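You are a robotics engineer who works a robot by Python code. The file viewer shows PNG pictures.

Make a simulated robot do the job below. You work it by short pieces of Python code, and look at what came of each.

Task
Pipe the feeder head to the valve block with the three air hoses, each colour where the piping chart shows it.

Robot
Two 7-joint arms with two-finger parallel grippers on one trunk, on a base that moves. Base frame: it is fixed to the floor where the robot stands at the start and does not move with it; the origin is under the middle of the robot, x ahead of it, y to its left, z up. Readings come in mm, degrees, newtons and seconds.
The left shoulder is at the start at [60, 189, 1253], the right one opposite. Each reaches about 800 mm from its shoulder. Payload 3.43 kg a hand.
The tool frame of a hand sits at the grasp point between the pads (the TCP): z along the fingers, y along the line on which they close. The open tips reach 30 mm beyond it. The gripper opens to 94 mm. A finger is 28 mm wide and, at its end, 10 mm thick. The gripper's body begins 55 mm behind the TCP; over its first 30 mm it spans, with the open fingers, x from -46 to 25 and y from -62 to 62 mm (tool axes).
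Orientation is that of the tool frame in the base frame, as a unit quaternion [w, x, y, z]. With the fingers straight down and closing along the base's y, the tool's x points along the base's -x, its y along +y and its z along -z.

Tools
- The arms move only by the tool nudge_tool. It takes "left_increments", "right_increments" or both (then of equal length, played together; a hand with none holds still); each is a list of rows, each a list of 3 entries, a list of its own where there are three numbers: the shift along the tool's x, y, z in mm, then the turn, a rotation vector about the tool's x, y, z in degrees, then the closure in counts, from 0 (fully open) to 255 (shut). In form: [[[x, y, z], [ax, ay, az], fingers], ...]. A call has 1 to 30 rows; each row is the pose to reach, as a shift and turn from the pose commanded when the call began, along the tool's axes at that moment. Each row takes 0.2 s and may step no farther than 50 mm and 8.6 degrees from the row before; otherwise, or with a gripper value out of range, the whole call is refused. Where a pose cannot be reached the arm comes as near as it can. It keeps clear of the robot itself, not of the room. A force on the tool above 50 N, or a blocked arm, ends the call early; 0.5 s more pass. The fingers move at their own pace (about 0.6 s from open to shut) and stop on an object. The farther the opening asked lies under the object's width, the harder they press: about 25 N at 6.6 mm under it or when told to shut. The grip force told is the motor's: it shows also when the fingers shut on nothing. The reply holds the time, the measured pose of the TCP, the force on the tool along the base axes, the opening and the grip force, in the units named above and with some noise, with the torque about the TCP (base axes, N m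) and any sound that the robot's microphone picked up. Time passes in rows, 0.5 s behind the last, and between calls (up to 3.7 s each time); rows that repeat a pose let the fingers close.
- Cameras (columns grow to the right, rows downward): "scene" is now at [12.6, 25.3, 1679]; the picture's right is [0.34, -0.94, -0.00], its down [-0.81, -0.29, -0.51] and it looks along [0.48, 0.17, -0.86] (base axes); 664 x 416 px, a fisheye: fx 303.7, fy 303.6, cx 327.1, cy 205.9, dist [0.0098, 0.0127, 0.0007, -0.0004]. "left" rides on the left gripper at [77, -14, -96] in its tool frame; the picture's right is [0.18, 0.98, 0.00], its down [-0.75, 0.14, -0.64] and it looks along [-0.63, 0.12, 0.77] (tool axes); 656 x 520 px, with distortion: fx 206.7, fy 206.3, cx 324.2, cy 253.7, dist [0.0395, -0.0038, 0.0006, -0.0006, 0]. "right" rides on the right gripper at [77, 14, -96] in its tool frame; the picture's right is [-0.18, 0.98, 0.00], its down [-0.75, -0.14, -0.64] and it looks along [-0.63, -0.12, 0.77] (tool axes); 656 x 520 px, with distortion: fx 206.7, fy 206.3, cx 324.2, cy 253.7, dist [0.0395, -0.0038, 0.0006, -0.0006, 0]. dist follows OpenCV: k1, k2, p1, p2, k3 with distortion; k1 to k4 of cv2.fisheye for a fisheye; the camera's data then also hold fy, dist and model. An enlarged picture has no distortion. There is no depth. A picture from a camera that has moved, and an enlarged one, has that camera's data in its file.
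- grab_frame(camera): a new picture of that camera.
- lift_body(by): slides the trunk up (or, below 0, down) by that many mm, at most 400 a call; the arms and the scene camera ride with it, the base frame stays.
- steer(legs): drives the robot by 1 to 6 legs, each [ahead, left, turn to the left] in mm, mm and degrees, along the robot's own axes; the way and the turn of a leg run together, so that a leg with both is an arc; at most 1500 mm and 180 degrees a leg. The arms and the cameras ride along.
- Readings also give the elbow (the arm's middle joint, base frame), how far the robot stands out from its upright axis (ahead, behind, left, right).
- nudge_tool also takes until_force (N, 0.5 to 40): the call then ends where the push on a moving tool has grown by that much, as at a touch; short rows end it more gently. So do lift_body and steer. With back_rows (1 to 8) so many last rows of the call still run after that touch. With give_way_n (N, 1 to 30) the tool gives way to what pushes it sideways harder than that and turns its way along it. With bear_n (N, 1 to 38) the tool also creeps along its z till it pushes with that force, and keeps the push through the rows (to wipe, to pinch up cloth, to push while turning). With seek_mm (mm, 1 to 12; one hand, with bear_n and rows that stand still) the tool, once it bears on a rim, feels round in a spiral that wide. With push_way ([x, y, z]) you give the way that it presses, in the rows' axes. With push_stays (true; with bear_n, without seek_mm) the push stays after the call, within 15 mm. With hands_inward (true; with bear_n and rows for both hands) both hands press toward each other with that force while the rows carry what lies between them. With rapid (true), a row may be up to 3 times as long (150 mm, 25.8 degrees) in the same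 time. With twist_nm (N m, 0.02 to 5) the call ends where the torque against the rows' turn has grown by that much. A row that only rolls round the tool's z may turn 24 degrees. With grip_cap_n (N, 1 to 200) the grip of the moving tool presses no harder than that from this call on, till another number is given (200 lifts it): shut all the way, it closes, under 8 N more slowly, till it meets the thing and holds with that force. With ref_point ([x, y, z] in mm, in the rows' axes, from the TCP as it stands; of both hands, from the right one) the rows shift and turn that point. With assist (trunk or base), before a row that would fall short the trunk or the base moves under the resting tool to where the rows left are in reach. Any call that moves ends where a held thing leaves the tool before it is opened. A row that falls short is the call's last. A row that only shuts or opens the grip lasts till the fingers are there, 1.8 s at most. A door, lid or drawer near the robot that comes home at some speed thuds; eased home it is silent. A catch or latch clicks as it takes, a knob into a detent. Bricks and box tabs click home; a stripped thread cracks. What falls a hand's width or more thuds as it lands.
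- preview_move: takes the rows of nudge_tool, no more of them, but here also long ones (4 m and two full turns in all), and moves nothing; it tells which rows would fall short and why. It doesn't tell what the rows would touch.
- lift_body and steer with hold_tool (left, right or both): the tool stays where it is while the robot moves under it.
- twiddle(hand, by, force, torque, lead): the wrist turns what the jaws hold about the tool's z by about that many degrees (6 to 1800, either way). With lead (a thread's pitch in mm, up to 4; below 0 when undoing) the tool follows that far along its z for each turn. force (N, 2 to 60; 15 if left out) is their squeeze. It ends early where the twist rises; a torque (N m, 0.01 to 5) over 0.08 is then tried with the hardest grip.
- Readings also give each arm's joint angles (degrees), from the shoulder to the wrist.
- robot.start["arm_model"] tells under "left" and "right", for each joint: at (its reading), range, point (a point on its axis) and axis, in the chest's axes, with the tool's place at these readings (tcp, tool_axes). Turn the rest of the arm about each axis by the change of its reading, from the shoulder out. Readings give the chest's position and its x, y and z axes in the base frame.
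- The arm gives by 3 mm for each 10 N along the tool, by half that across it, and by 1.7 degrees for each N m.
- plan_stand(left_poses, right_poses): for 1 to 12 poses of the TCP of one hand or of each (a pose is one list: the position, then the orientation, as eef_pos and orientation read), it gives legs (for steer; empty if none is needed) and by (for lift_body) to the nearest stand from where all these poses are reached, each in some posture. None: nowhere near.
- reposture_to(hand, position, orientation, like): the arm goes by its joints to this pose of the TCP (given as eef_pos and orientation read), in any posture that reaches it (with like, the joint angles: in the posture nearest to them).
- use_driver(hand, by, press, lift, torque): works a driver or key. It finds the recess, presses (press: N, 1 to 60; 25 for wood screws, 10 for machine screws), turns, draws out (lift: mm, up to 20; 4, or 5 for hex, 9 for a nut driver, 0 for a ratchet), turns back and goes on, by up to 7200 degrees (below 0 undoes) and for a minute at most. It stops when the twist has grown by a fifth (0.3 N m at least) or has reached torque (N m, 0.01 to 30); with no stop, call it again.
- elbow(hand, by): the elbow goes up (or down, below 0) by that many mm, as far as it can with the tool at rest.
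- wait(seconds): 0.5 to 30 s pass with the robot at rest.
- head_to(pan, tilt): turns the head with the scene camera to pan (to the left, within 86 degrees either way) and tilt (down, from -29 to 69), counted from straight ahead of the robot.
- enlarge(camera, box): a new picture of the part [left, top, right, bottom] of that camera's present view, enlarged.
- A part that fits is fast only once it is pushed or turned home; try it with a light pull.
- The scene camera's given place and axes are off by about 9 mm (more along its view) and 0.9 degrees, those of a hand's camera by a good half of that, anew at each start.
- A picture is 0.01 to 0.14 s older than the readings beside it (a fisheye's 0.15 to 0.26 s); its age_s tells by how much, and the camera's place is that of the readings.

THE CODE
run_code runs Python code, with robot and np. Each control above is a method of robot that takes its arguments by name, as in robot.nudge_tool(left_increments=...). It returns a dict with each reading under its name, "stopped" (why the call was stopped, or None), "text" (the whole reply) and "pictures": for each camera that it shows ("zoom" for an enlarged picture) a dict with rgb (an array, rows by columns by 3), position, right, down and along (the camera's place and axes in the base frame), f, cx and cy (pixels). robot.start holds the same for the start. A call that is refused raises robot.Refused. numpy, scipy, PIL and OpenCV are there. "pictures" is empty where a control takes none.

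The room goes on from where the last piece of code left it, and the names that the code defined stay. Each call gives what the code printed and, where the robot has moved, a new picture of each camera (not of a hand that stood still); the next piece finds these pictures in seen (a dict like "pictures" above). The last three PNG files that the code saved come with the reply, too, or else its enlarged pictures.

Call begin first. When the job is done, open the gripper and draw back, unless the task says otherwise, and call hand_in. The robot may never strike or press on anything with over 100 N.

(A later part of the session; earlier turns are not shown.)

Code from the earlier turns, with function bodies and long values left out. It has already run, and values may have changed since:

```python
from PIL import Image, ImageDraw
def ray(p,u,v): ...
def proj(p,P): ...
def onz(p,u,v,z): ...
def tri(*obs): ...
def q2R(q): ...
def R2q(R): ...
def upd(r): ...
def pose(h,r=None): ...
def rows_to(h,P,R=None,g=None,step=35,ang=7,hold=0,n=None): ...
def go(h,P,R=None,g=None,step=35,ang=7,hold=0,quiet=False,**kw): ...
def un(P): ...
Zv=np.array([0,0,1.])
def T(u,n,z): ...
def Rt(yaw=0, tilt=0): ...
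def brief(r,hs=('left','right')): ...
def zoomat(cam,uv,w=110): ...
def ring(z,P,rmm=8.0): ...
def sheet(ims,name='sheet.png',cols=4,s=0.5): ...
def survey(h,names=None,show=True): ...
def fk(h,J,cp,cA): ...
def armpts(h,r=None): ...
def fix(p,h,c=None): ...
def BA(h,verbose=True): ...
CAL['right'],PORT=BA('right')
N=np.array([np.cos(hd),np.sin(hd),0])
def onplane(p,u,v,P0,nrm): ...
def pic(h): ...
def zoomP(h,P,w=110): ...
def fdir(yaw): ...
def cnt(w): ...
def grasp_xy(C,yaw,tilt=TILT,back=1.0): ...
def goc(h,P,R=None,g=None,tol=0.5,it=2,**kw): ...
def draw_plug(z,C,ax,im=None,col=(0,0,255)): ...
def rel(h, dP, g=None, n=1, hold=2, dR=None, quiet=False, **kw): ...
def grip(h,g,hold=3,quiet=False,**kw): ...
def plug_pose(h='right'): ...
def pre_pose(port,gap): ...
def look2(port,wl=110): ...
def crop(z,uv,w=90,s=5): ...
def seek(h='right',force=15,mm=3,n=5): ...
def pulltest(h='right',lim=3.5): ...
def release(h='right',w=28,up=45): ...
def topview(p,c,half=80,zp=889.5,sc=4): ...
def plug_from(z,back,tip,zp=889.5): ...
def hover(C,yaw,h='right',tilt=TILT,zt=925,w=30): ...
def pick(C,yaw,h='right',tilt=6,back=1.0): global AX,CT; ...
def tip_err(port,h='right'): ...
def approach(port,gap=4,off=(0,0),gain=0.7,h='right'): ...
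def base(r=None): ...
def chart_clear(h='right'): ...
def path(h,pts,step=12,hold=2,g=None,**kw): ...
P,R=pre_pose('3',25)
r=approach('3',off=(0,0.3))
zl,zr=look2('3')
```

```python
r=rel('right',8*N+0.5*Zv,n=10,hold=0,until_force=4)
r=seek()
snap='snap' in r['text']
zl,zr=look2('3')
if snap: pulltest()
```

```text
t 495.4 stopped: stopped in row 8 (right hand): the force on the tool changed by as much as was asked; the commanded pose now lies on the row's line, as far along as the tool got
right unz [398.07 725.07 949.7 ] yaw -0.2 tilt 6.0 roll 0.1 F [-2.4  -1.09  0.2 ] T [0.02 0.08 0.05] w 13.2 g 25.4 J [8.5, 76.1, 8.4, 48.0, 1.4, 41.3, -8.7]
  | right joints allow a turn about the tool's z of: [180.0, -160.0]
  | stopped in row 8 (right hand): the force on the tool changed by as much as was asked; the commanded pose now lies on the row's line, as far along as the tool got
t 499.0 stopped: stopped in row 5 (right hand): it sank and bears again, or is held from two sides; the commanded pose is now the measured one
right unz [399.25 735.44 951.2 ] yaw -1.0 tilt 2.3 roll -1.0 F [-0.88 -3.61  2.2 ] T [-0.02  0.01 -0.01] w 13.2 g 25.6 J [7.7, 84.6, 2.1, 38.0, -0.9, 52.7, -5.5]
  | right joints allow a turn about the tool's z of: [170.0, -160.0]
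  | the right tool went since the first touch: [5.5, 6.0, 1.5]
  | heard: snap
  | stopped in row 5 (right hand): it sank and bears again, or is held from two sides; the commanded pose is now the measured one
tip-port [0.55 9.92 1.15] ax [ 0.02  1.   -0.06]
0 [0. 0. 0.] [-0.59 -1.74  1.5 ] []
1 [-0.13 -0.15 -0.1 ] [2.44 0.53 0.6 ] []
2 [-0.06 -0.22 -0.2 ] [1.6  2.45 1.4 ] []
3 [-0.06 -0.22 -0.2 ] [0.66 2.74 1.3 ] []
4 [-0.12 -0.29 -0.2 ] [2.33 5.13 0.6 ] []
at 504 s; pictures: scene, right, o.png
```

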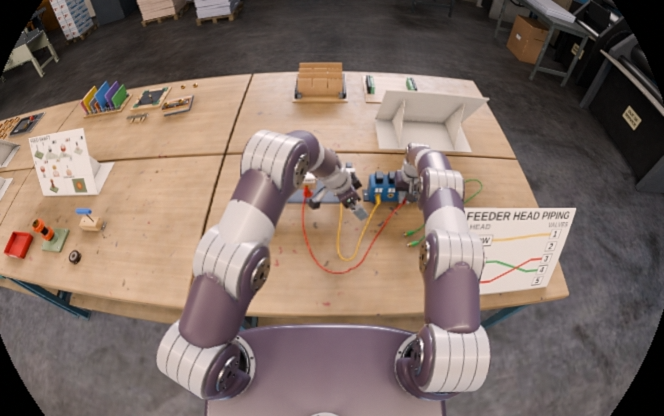

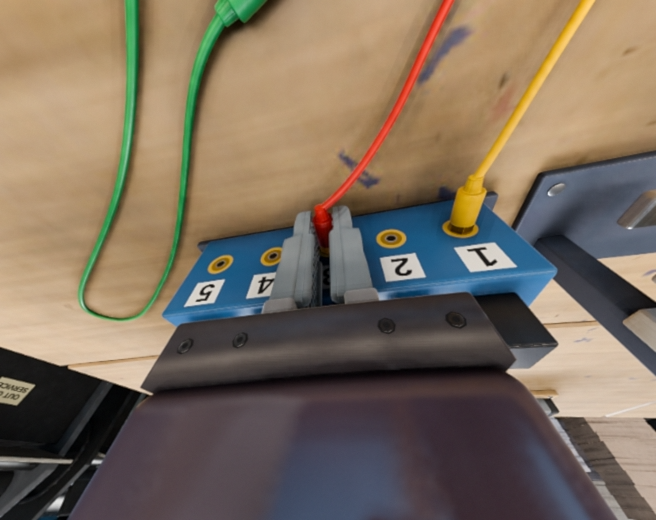

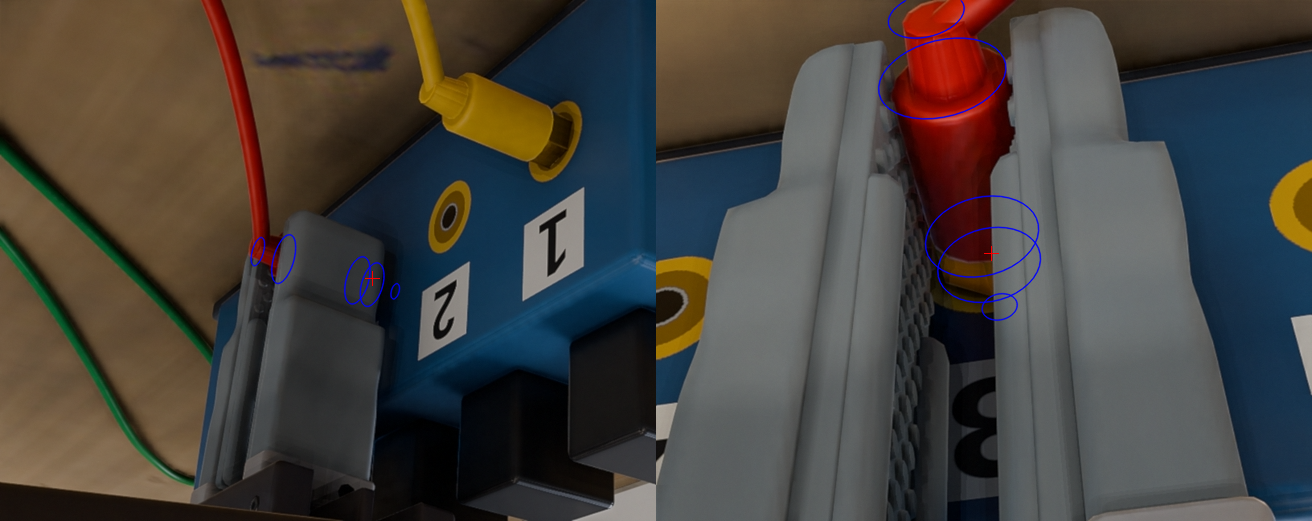

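```python
def release(h='right',w=26,up=60):
    rel(h,1.0*N,quiet=True)
    grip(h,cnt(w),quiet=True)
    rel(h,-2.5*N+20*Zv,n=4,hold=0,quiet=True)
    return rel(h,-30*N+up*Zv,n=4,hold=1)
r=release()
zl=zoomP('left',PORT['3']-15*N)
Image.fromarray(crop(zl,proj(zl,PORT['3']-15*N),200,3)).save('c.png')
r=go('left',T(60,600,1100),Rt(-50,20),quiet=True)
r=go('left',T(-120,450,1170),Rt(0,0),quiet=True)
r=go('right',T(385,650,1040),Rt(40,3),g=cnt(30),hold=3);chart_clear()
p=pic('right');Image.fromarray(topview(p,(430,650),half=130,zp=888,sc=3)).save('a.png')
```

```text
t 508.6 stopped: None
right unz [ 397.05  702.39 1029.8 ] yaw -0.8 tilt 2.1 roll -1.0 F [ 0.37 -0.19 -0.2 ] T [0.01 0.02 0.  ] w 25.9 g 0.0 J [7.9, 61.1, 10.4, 59.5, -1.0, 46.6, -5.6]
  | right joints allow a turn about the tool's z of: [170.0, -160.0]
t 515.3 stopped: None
right unz [ 385.49  649.26 1039.1 ] yaw 39.7 tilt 3.4 roll -0.3 F [-0.23  0.2  -0.7 ] T [ 0.02 -0.02  0.01] w 30.2 g 0.0 J [8.9, 47.8, 18.0, 75.1, 3.9, 36.7, -51.1]
  | right joints allow a turn about the tool's z of: [220.0, -120.0]
centre-line distance to chart by link [390, 398, 332, 268, 158, 129, 127] cam 62
at 515 s; pictures: scene, right, left, c.png, a.png
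```

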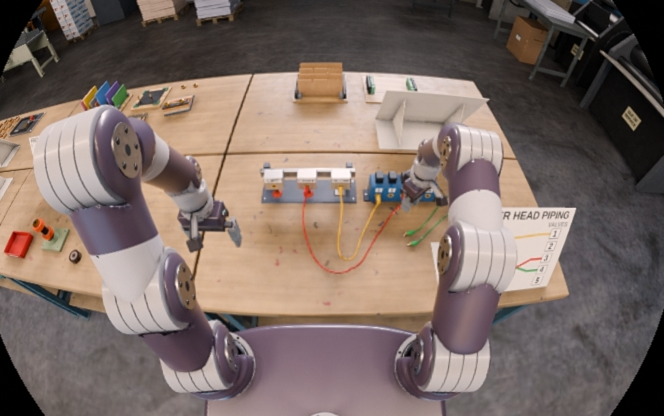

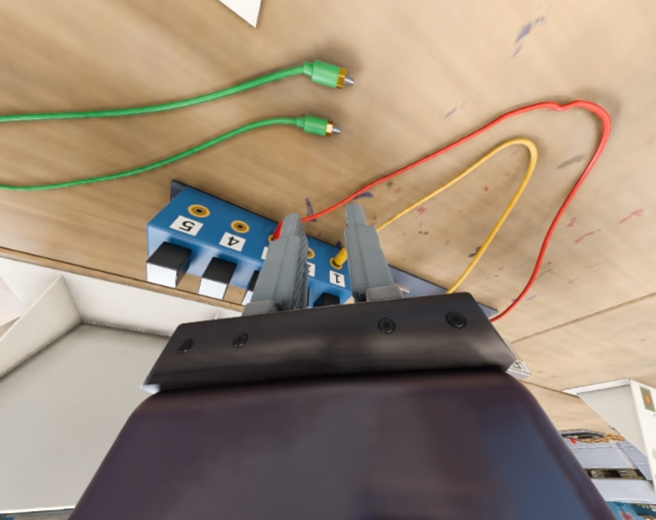

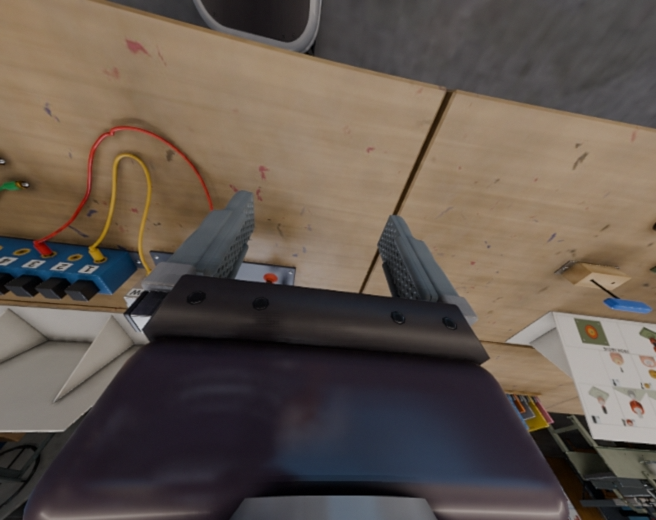

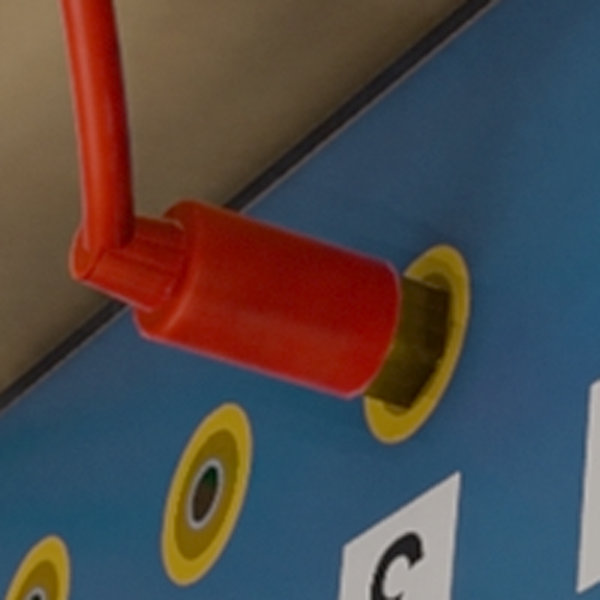

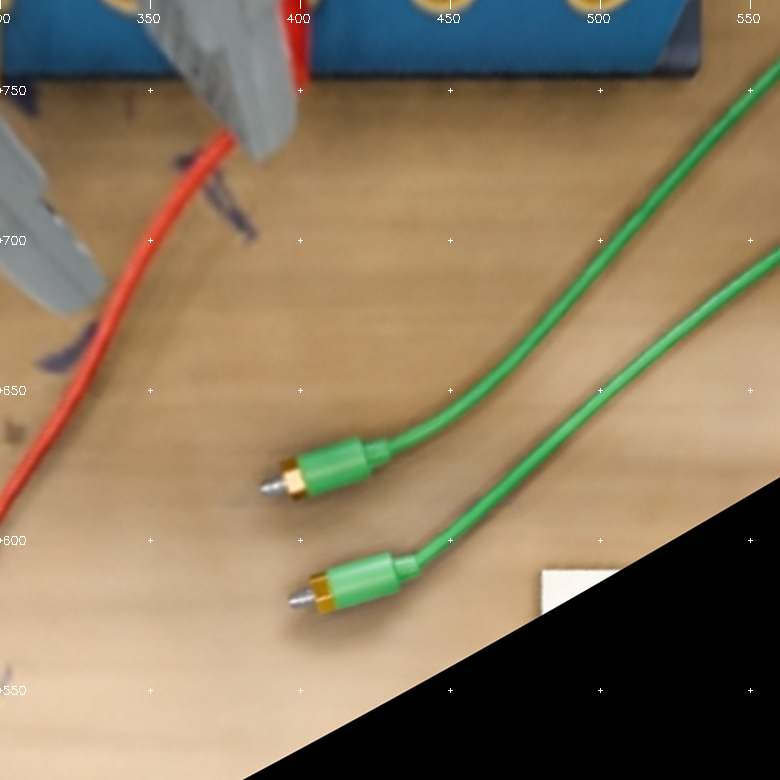

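```python
p=pic('right')
Cn,yn=plug_from(p,(303,69),(354,82),zp=888.5)
Cf,yf=plug_from(p,(296,122),(341,131),zp=888.5)
r=go('right',T(330,620,1030),Rt(0,5),quiet=True)
r=go('right',T(380,585,975),Rt(yn-180,10),step=15,hold=3);chart_clear()
z=zoomP('right',Cn,160);Image.fromarray(draw_plug(z,Cn,fdir(yn))).save('o.png')
```

```text
plug [420.42 587.   888.5 ] yaw 108.3 L 45.2
plug [410.54 624.68 888.5 ] yaw 109.2 L 45.6
t 519.9 stopped: None
right unz [379.42 586.73 975.9 ] yaw -71.5 tilt 9.9 roll -0.0 F [-0.24  0.34  0.6 ] T [ 0.03  0.01 -0.02] w 30.2 g 0.0 J [3.5, 41.1, 36.3, 79.4, -25.9, 21.5, 92.7]
  | right joints allow a turn about the tool's z of: [80.0, -270.0]
centre-line distance to chart by link [390, 418, 328, 253, 142, 130, 130] cam 204
at 520 s; pictures: scene, right, o.png
```

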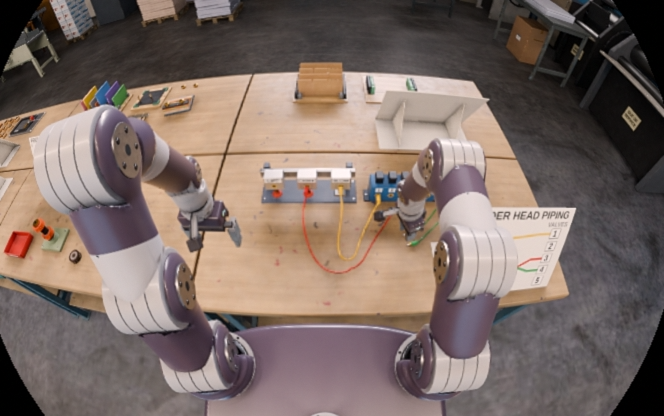

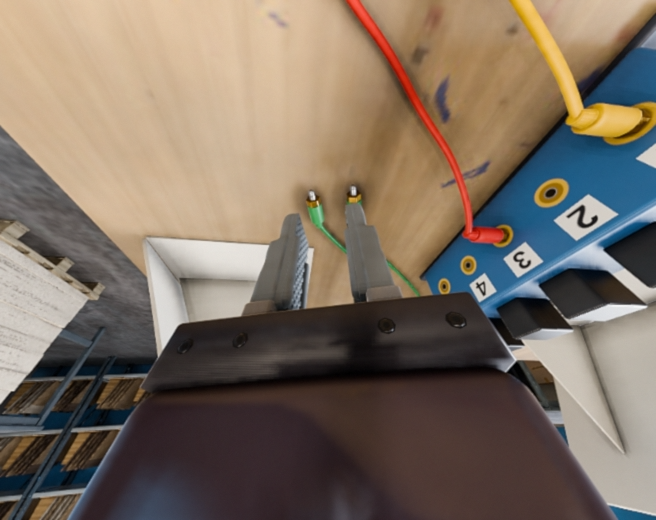

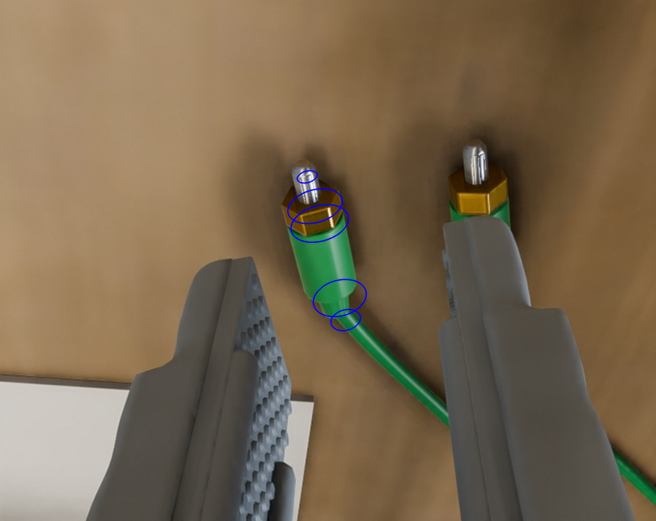

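```python
Cn,yn=plug_from(z,(339,313),(304,163),zp=888.5)
yt=yn-180
G=grasp_xy(Cn,yt,7,0);G[2]=926
r=go('right',G,Rt(yt,7),g=cnt(26),step=8,hold=3,until_force=5);chart_clear()
z=zoomP('right',Cn,130);Image.fromarray(draw_plug(z,Cn,fdir(yn))).save('o.png')
if not r['stopped']: r=pick(Cn,yt,tilt=7,back=0)
```

```text
plug [418.47 585.76 888.5 ] yaw 106.6 L 45.9
t 523.1 stopped: None
right unz [415.05 585.07 925.5 ] yaw -73.7 tilt 6.7 roll 0.0 F [-0.11 -0.43  0.6 ] T [ 0.    0.   -0.01] w 26.3 g 0.0 J [9.9, 51.4, 33.7, 74.4, -19.0, 18.4, 82.2]
  | right joints allow a turn about the tool's z of: [90.0, -260.0]
centre-line distance to chart by link [390, 388, 274, 193, 92, 93, 103] cam 177
t 526.0 stopped: stopped in row 7 (right hand): the force on the tool changed by as much as was asked; the commanded pose now lies on the row's line, as far along as the tool got
right unz [415.24 584.37 911.7 ] yaw -73.7 tilt 6.7 roll 0.0 F [-0.05  0.71 -0.6 ] T [ 0.02  0.01 -0.01] w 26.3 g 0.1 J [10.0, 53.8, 33.9, 72.5, -19.7, 17.8, 82.9]
  | right joints allow a turn about the tool's z of: [90.0, -260.0]
  | stopped in row 7 (right hand): the force on the tool changed by as much as was asked; the commanded pose now lies on the row's line, as far along as the tool got
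t 528.2 stopped: None
right unz [414.16 584.51 911.3 ] yaw -73.7 tilt 6.6 roll 0.0 F [0.57 0.96 3.2 ] T [0.06 0.02 0.  ] w 12.9 g 25.0 J [9.9, 53.9, 33.7, 72.4, -19.2, 17.9, 82.5]
  | right joints allow a turn about the tool's z of: [90.0, -260.0]
CT [-1.84 -0.01 23.16]
t 529.7 stopped: None
right unz [416.04 585.   922.6 ] yaw -73.7 tilt 6.6 roll 0.0 F [ 0.28  0.02 -0.2 ] T [-0.01 -0.   -0.01] w 12.9 g 25.0 J [10.0, 52.1, 33.6, 73.7, -18.8, 18.6, 81.8]
  | right joints allow a turn about the tool's z of: [90.0, -260.0]
at 530 s; pictures: scene, right, o.png, p.png
```

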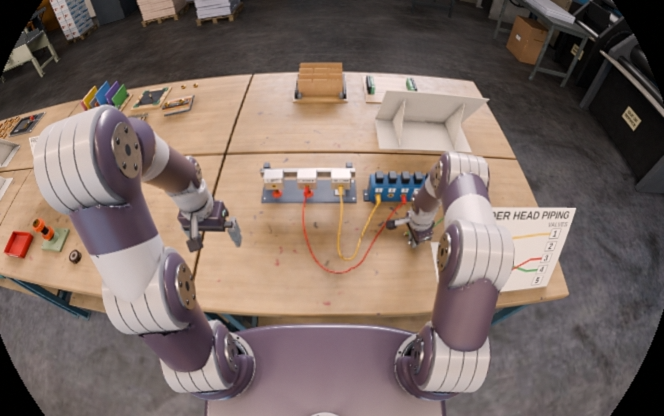

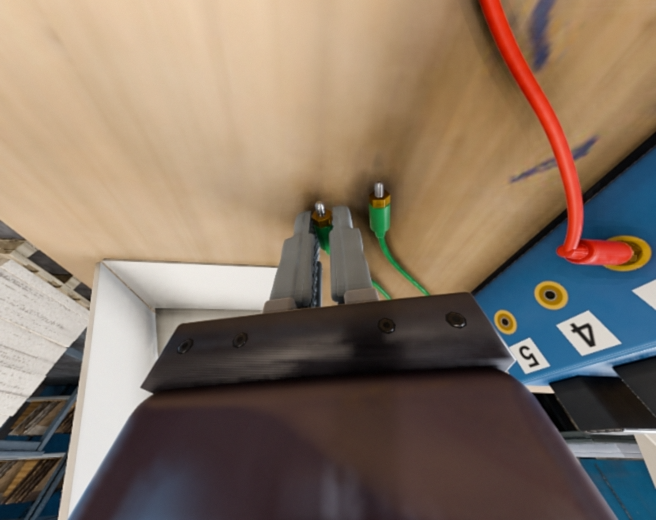

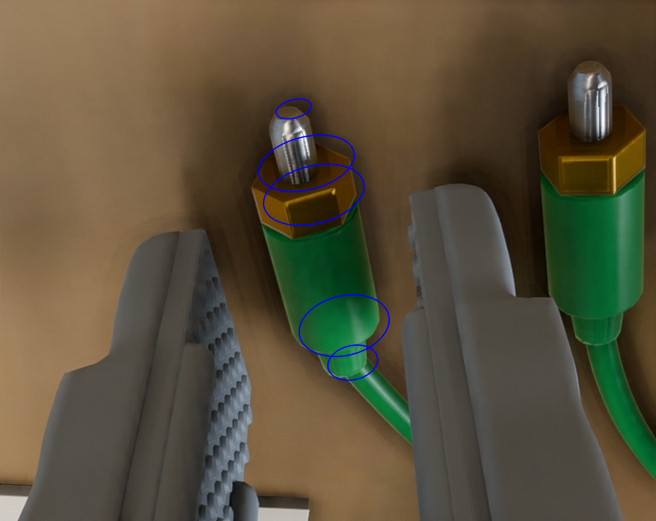

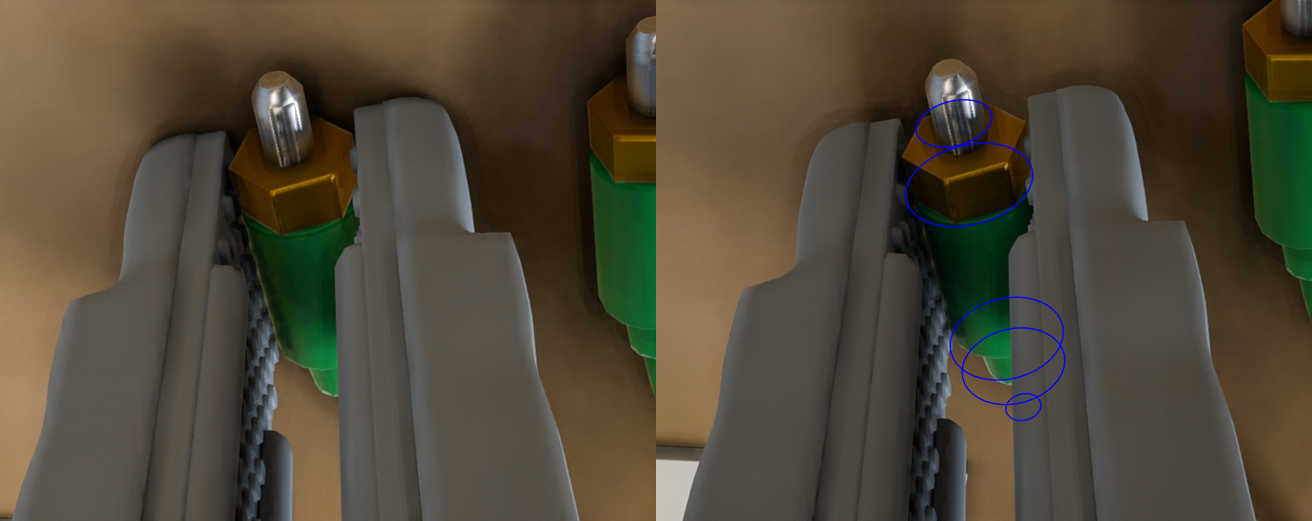

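```python
print(robot.preview_move(right_increments=rows_to('right',T(335,480,920),Rt(-72,6.6)))['text'])
r=go('right',T(335,480,922),Rt(-72,6.6),step=8,hold=1);chart_clear()
r=rel('right',-14*Zv,n=12,hold=0,until_force=2.5)
r=grip('right',cnt(24),quiet=True)
r=rel('right',60*Zv,n=6,hold=1)
r=go('right',T(330,540,1020),Rt(-10,3),quiet=True,hold=2)
p=pic('right');Image.fromarray(topview(p,(400,600),half=200,zp=888,sc=2)).save('a.png')
```

```text
every row is in reach
t 533.8 stopped: None
right unz [334.28 479.06 921.5 ] yaw -72.0 tilt 6.7 roll -0.1 F [-0.07 -1.    0.1 ] T [-0.01 -0.01  0.  ] w 12.9 g 24.6 J [-1.8, 26.1, 69.3, 75.5, -41.7, 9.7, 115.8]
  | right joints allow a turn about the tool's z of: [80.0, -360.0]
centre-line distance to chart by link [391, 438, 337, 262, 182, 165, 154] cam 237
t 536.4 stopped: stopped in row 11 (right hand): the force on the tool changed by as much as was asked; the commanded pose now lies on the row's line, as far along as the tool got
right unz [334.04 479.4  912.2 ] yaw -72.0 tilt 6.7 roll -0.1 F [-0.17  0.41  0.1 ] T [-0.03 -0.    0.01] w 12.9 g 25.1 J [-1.9, 27.5, 70.5, 73.0, -42.3, 9.6, 116.4]
  | right joints allow a turn about the tool's z of: [80.0, -360.0]
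  | stopped in row 11 (right hand): the force on the tool changed by as much as was asked; the commanded pose now lies on the row's line, as far along as the tool got
t 538.9 stopped: None
right unz [333.74 478.74 971.3 ] yaw -71.5 tilt 6.7 roll -0.1 F [-0.82 -0.48  0.5 ] T [-0.02  0.03  0.01] w 24.2 g 0.1 J [-2.2, 19.3, 61.2, 88.3, -35.1, 11.3, 108.9]
  | right joints allow a turn about the tool's z of: [80.0, -360.0]
at 541 s; pictures: scene, right, a.png
```

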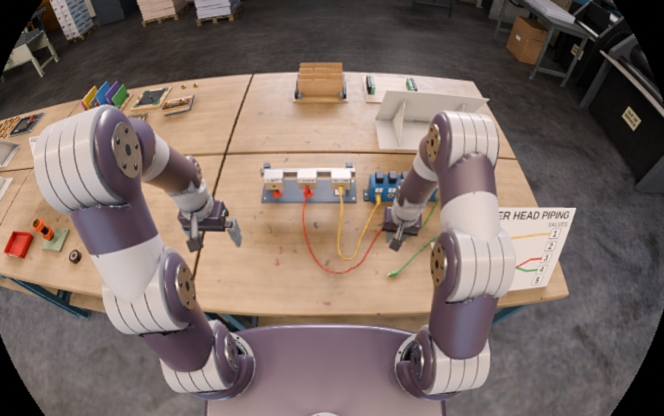

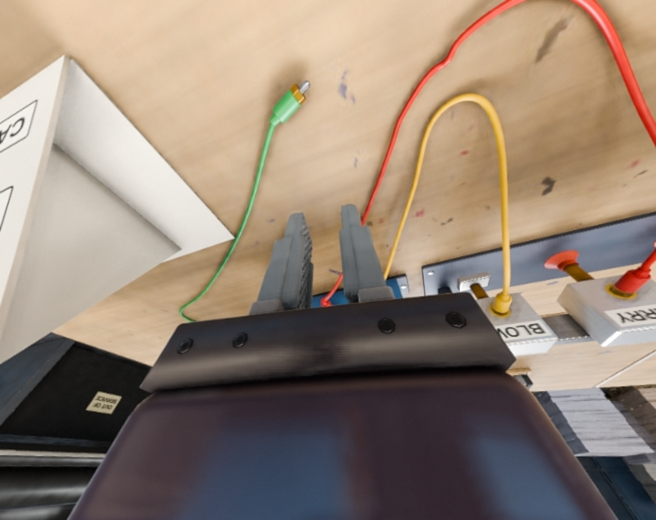

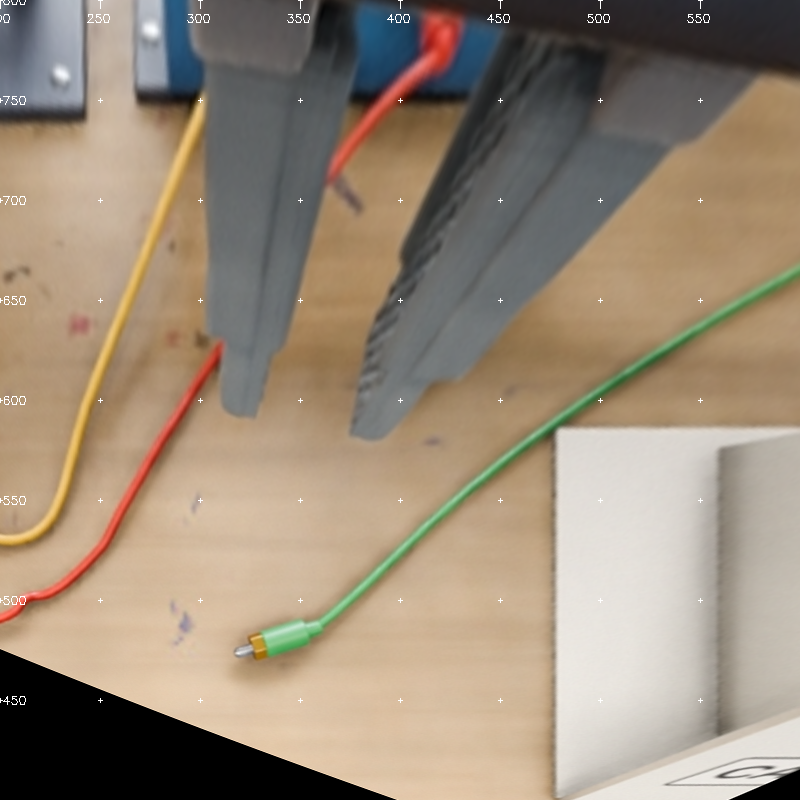

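```python
r=go('right',T(310,620,1020),Rt(50,5),g=cnt(30),quiet=True)
r=go('right',T(320,630,1020),Rt(109,6),quiet=True);chart_clear()
r=go('right',T(395,630,985),Rt(109,6),step=12,hold=3,until_force=5);chart_clear()
z=zoomP('right',Cf,160);Image.fromarray(draw_plug(z,Cf,fdir(yf))).save('o.png')
```

```text
centre-line distance to chart by link [390, 388, 339, 278, 184, 170, 170] cam 122
t 549.8 stopped: None
right unz [394.14 631.16 984.5 ] yaw 109.3 tilt 6.3 roll 0.1 F [0.9  0.28 0.1 ] T [-0.03 -0.04  0.04] w 30.0 g 0.1 J [11.4, 60.0, 9.7, 76.7, 8.8, 37.0, -127.1]
  | right joints allow a turn about the tool's z of: [300.0, -40.0]
centre-line distance to chart by link [390, 365, 287, 218, 116, 109, 112] cam 115
at 550 s; pictures: scene, right, o.png
```

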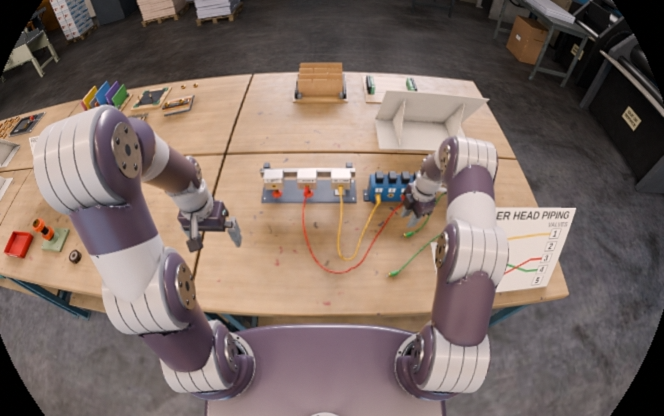

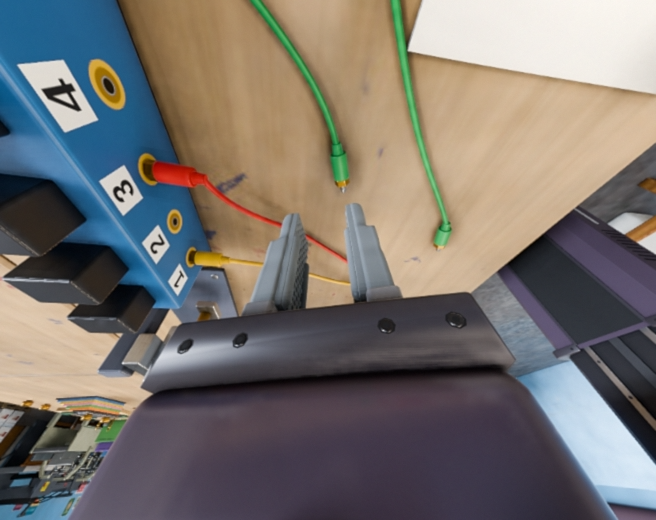

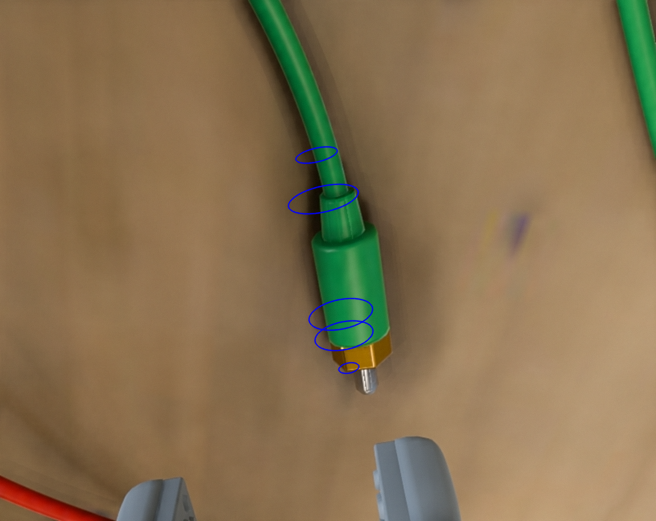

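```python
C,yaw=plug_from(z,(337,194),(368,391),zp=888.5)
G=grasp_xy(C,yaw,6,1);G[2]=926
r=go('right',G,Rt(yaw,6),g=cnt(28),step=6,hold=3,until_force=4);chart_clear()
z=zoomP('right',C,130);Image.fromarray(draw_plug(z,C,fdir(yaw))).save('o.png')
if not r['stopped']: r=pick(C,yaw);chart_clear()
```

```text
plug [405.47 619.47 888.5 ] yaw 110.2 L 44.1
t 552.9 stopped: None
right unz [409.33 621.81 926.  ] yaw 110.2 tilt 5.6 roll -0.1 F [-0.02  0.28  0.7 ] T [-0.    0.03  0.02] w 27.9 g 0.1 J [13.3, 67.2, 11.6, 72.5, 9.2, 31.9, -130.9]
  | right joints allow a turn about the tool's z of: [300.0, -40.0]
centre-line distance to chart by link [390, 346, 242, 167, 82, 91, 118] cam 137
t 555.7 stopped: stopped in row 7 (right hand): the force on the tool changed by as much as was asked; the commanded pose now lies on the row's line, as far along as the tool got
right unz [409.39 622.02 911.3 ] yaw 110.2 tilt 5.8 roll 0.1 F [ 0.45  0.67 -0.4 ] T [-0.02  0.01  0.  ] w 27.9 g 0.0 J [13.3, 69.6, 11.7, 70.6, 9.3, 31.4, -131.0]
  | right joints allow a turn about the tool's z of: [300.0, -40.0]
  | stopped in row 7 (right hand): the force on the tool changed by as much as was asked; the commanded pose now lies on the row's line, as far along as the tool got
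t 557.9 stopped: None
right unz [409.25 622.01 911.3 ] yaw 110.2 tilt 5.8 roll 0.1 F [ 0.1  -0.35  0.2 ] T [0.   0.   0.03] w 13.2 g 24.7 J [13.3, 69.6, 11.6, 70.5, 9.3, 31.6, -130.9]
  | right joints allow a turn about the tool's z of: [300.0, -40.0]
CT [-2.1   1.07 23.13]
t 559.4 stopped: None
right unz [409.79 621.41 923.1 ] yaw 110.2 tilt 5.8 roll 0.1 F [ 0.16 -0.27 -0.9 ] T [-0.01 -0.01 -0.01] w 13.2 g 25.4 J [13.4, 67.6, 11.8, 71.9, 9.1, 32.0, -130.9]
  | right joints allow a turn about the tool's z of: [300.0, -40.0]
centre-line distance to chart by link [391, 346, 240, 165, 82, 91, 119] cam 139
at 559 s; pictures: scene, right, o.png, p.png
```

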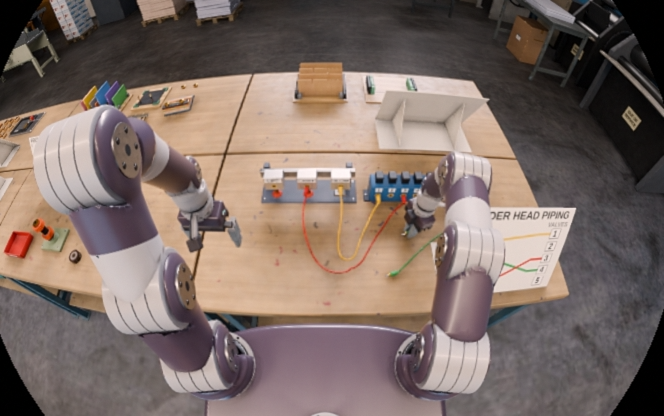

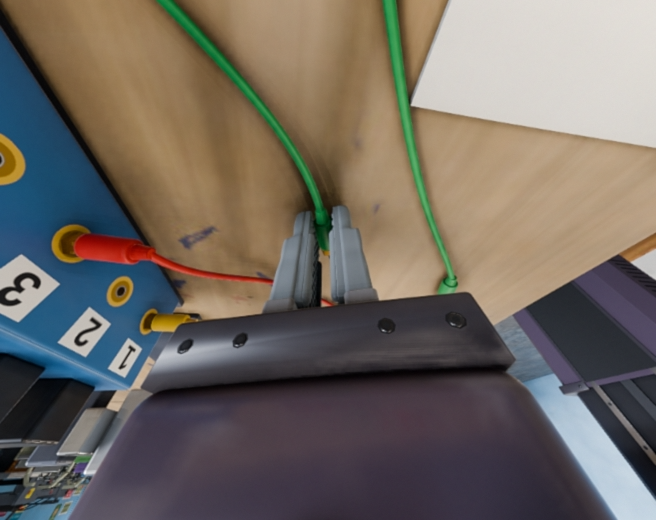

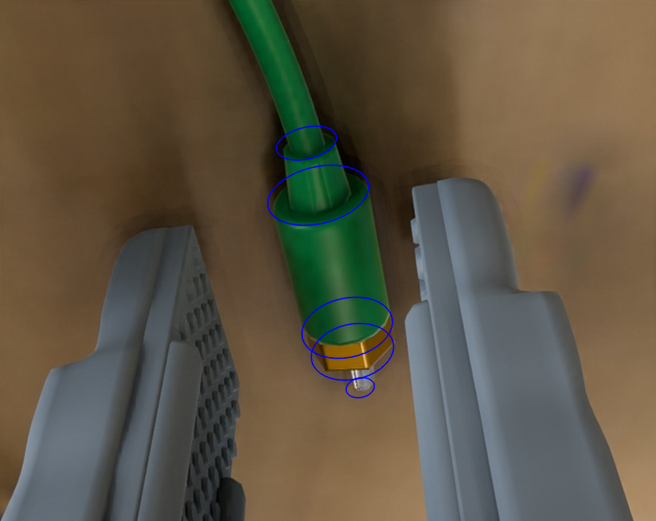

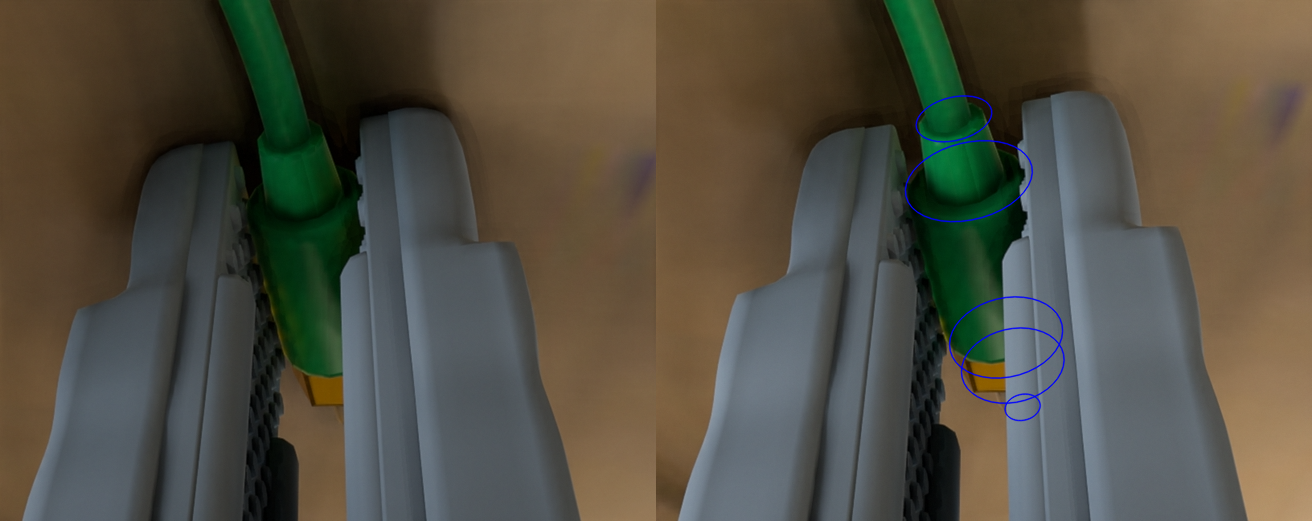

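```python
r=go('right',T(405,655,965),Rt(100,6),step=8,ang=3,quiet=True);chart_clear()
r=go('right',T(410,665,962),Rt(45,6),step=8,ang=4,quiet=True);chart_clear()
r=go('right',T(425,672,960),Rt(0,6),step=8,ang=4);chart_clear()
if r['right_gripper_width']>10:
    P,R=pre_pose('4',25)
    print(robot.preview_move(right_increments=rows_to('right',P+37*N,Rt(0,2.5)))['text'])
    r=go('right',P,R,step=8,hold=2);chart_clear()
    r=go('left',T(80,600,1100),Rt(-50,20),quiet=True)
    r=go('left',T(250,635,1040),Rt(-62,25),hold=4)
    zl,zr=look2('4')
```

```text
centre-line distance to chart by link [391, 350, 259, 193, 115, 116, 125] cam 131
centre-line distance to chart by link [391, 350, 257, 190, 108, 111, 126] cam 85
t 567.3 stopped: None
right unz [423.69 672.51 960.5 ] yaw -0.1 tilt 5.9 roll -0.4 F [ 1.3  -0.33  0.4 ] T [0.03 0.02 0.01] w 13.2 g 24.9 J [12.0, 65.6, 9.1, 70.2, 1.4, 29.1, -12.5]
  | right joints allow a turn about the tool's z of: [180.0, -150.0]
centre-line distance to chart by link [391, 351, 259, 192, 112, 114, 127] cam 106
every row is in reach
t 568.7 stopped: None
right unz [444.14 696.07 947.5 ] yaw -0.0 tilt 6.4 roll -0.0 F [-0.49 -0.11 -1.2 ] T [-0.01 -0.03 -0.02] w 13.2 g 25.2 J [14.0, 73.2, 5.5, 60.5, 2.6, 34.6, -15.4]
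  | right joints allow a turn about the tool's z of: [180.0, -150.0]
centre-line distance to chart by link [391, 332, 226, 164, 108, 123, 142] cam 115
t 573.9 stopped: None
left unz [ 249.85  633.65 1037.8 ] yaw -61.9 tilt 24.9 roll 0.4 F [ 0.03 -0.42 -0.2 ] T [-0.    0.03  0.03] w 94.0 g 0.1 J [-28.5, 60.4, -0.8, 83.8, 42.5, 20.1, -72.3]
  | left joints allow a turn about the tool's z of: [100.0, -240.0]
tip-port [  2.17 -25.6    1.73] ax [-0.    1.    0.01]
at 574 s; pictures: scene, right, left, o.png
```

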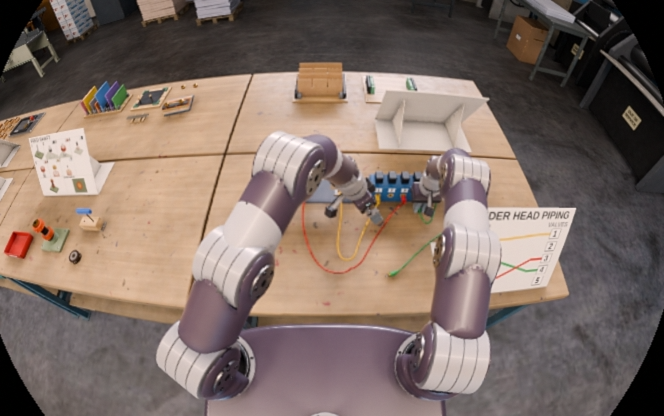

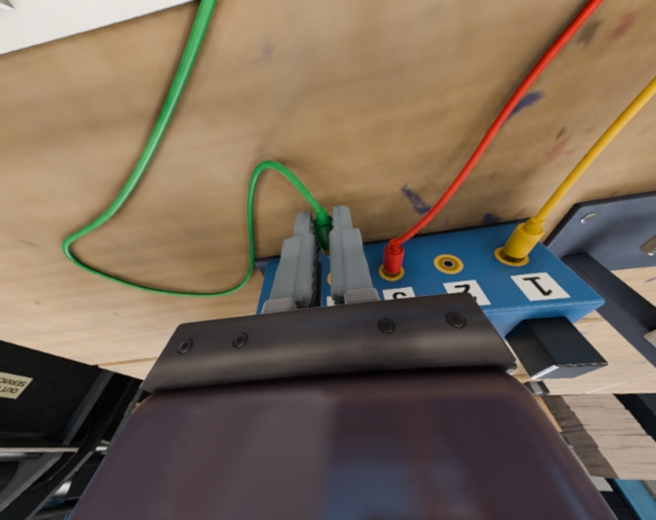

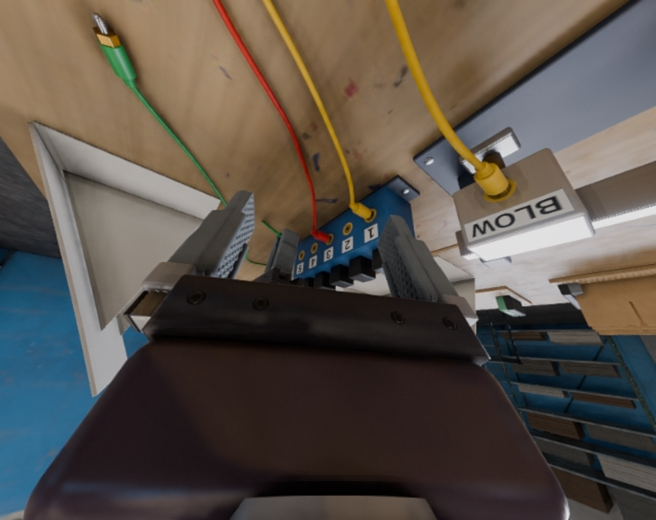

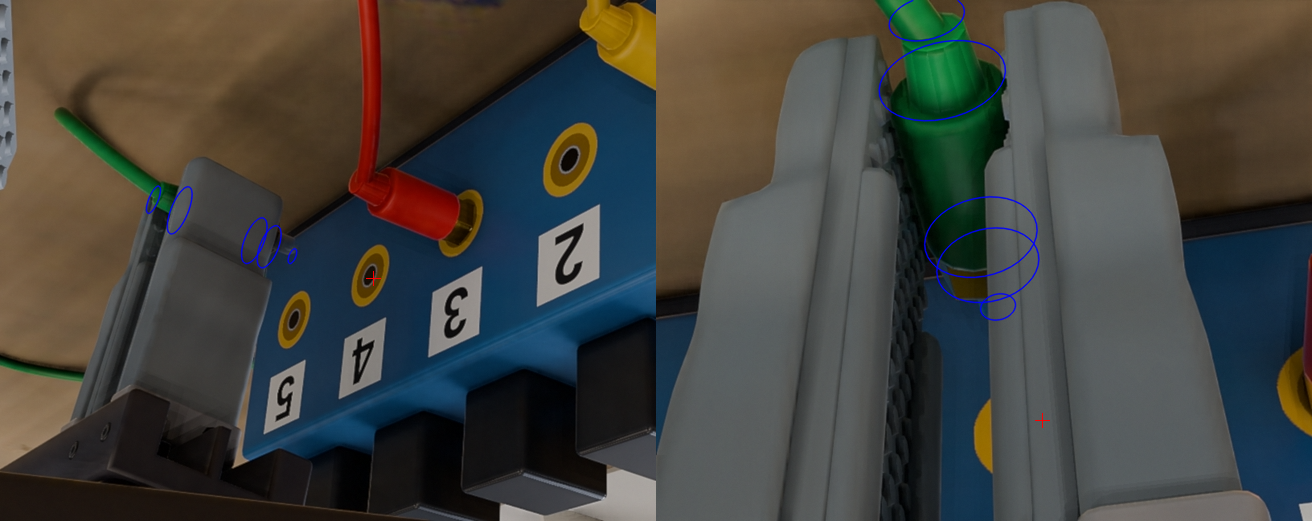

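```python
r=approach('4',off=(0,1.0))
zl,zr=look2('4');Image.fromarray(crop(zl,proj(zl,PORT['4']-5*N),110)).save('c.png')
```

```text
t 576.5 stopped: None
right unz [444.69 718.37 947.9 ] yaw -0.1 tilt 6.2 roll -0.0 F [-0.56 -0.04  0.  ] T [-0.04 -0.02  0.01] w 13.2 g 25.0 J [13.3, 78.6, 2.2, 52.9, 2.2, 40.0, -14.2]
  | right joints allow a turn about the tool's z of: [180.0, -150.0]
tip-port [ 0.43 -3.35  0.51] ax [0.   1.   0.01]
at 577 s; pictures: scene, right, o.png, c.png
```

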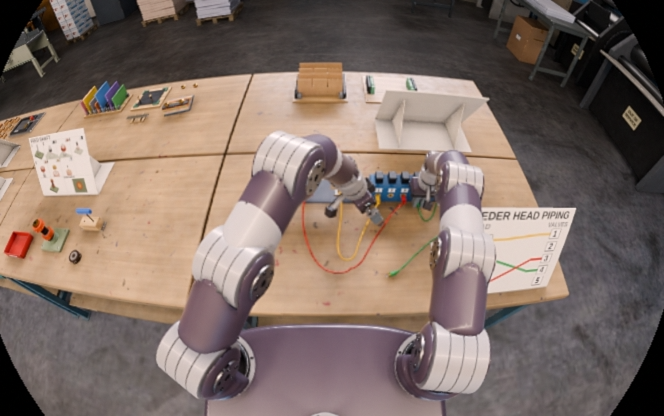

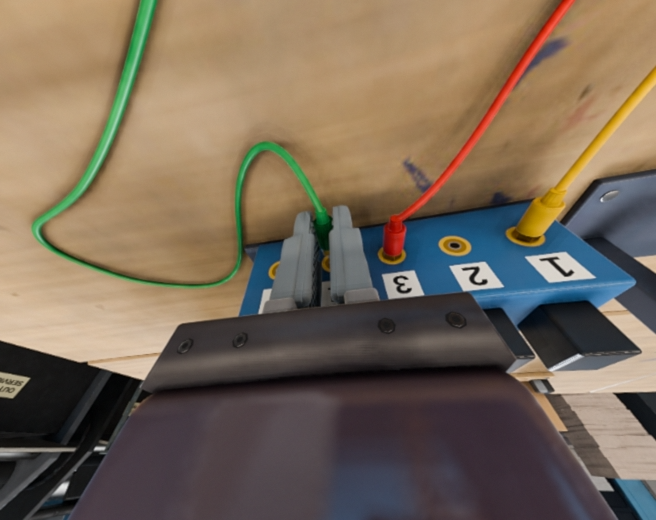

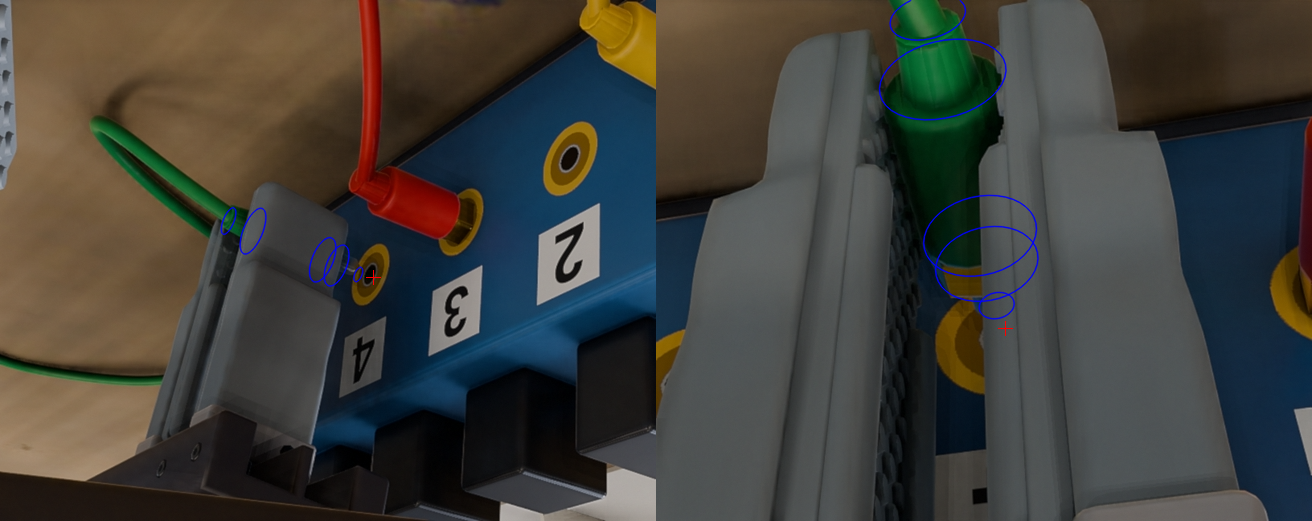

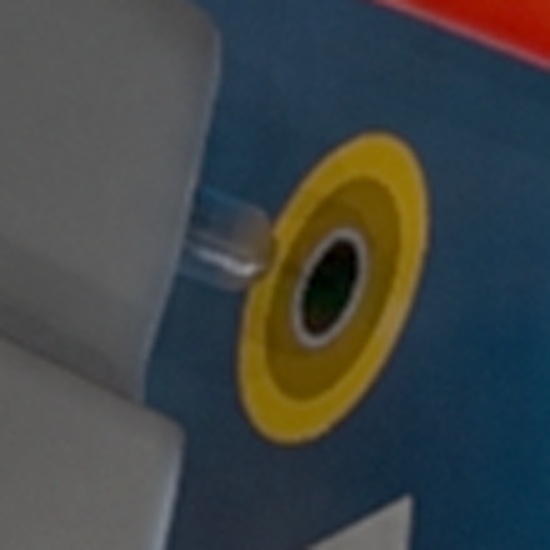

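```python
r=rel('right',8*N+0.4*Zv,n=10,hold=0,until_force=4)
r=seek()
snap='snap' in r['text']
zl,zr=look2('4')
if snap: pulltest()
```

```text
t 578.4 stopped: stopped in row 7 (right hand): the force on the tool changed by as much as was asked; the commanded pose now lies on the row's line, as far along as the tool got
right unz [444.55 722.33 948.7 ] yaw 0.1 tilt 6.2 roll -0.0 F [ 0.09 -0.21  1.2 ] T [ 0.04 -0.01 -0.02] w 13.2 g 24.9 J [13.2, 80.0, 1.4, 50.9, 2.1, 41.4, -13.9]
  | right joints allow a turn about the tool's z of: [180.0, -150.0]
  | stopped in row 7 (right hand): the force on the tool changed by as much as was asked; the commanded pose now lies on the row's line, as far along as the tool got
t 582.2 stopped: stopped in row 5 (right hand): it sank and bears again, or is held from two sides; the commanded pose is now the measured one
right unz [444.19 732.44 949.3 ] yaw 0.2 tilt 2.4 roll -0.7 F [ 1.48 -5.92  2.9 ] T [ 0.02 -0.02 -0.04] w 13.2 g 25.1 J [12.3, 90.1, -5.0, 37.2, -0.2, 55.1, -11.8]
  | right hand out of reach, approached as far as the arm can: row 5 (row 5: joint 6 at its end (1 is at the shoulder); short by 0.0 mm and 0.0 degrees)
  | right joints allow a turn about the tool's z of: [180.0, -160.0]
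  | the right tool went since the first touch: [6.2, 5.5, 1.7]
  | heard: snap
  | stopped in row 5 (right hand): it sank and bears again, or is held from two sides; the commanded pose is now the measured one
tip-port [ 0.06  9.16 -0.13] ax [-0.    1.   -0.06]
0 [-0.07 -0.08  0.  ] [ 0.5  -3.08  1.  ] []
1 [-0.07 -0.08  0.  ] [-0.1  -2.56  1.7 ] []
2 [ 0.01 -0.14 -0.1 ] [ 0.35 -0.97  1.  ] []
3 [-0.13 -0.15 -0.1 ] [ 2.99 -0.21  2.1 ] []
4 [-0.06 -0.22 -0.2 ] [1.01 1.77 1.7 ] []
5 [-0.12 -0.29 -0.2 ] [2.37 4.56 0.4 ] []
at 588 s; pictures: scene, right, o.png
```

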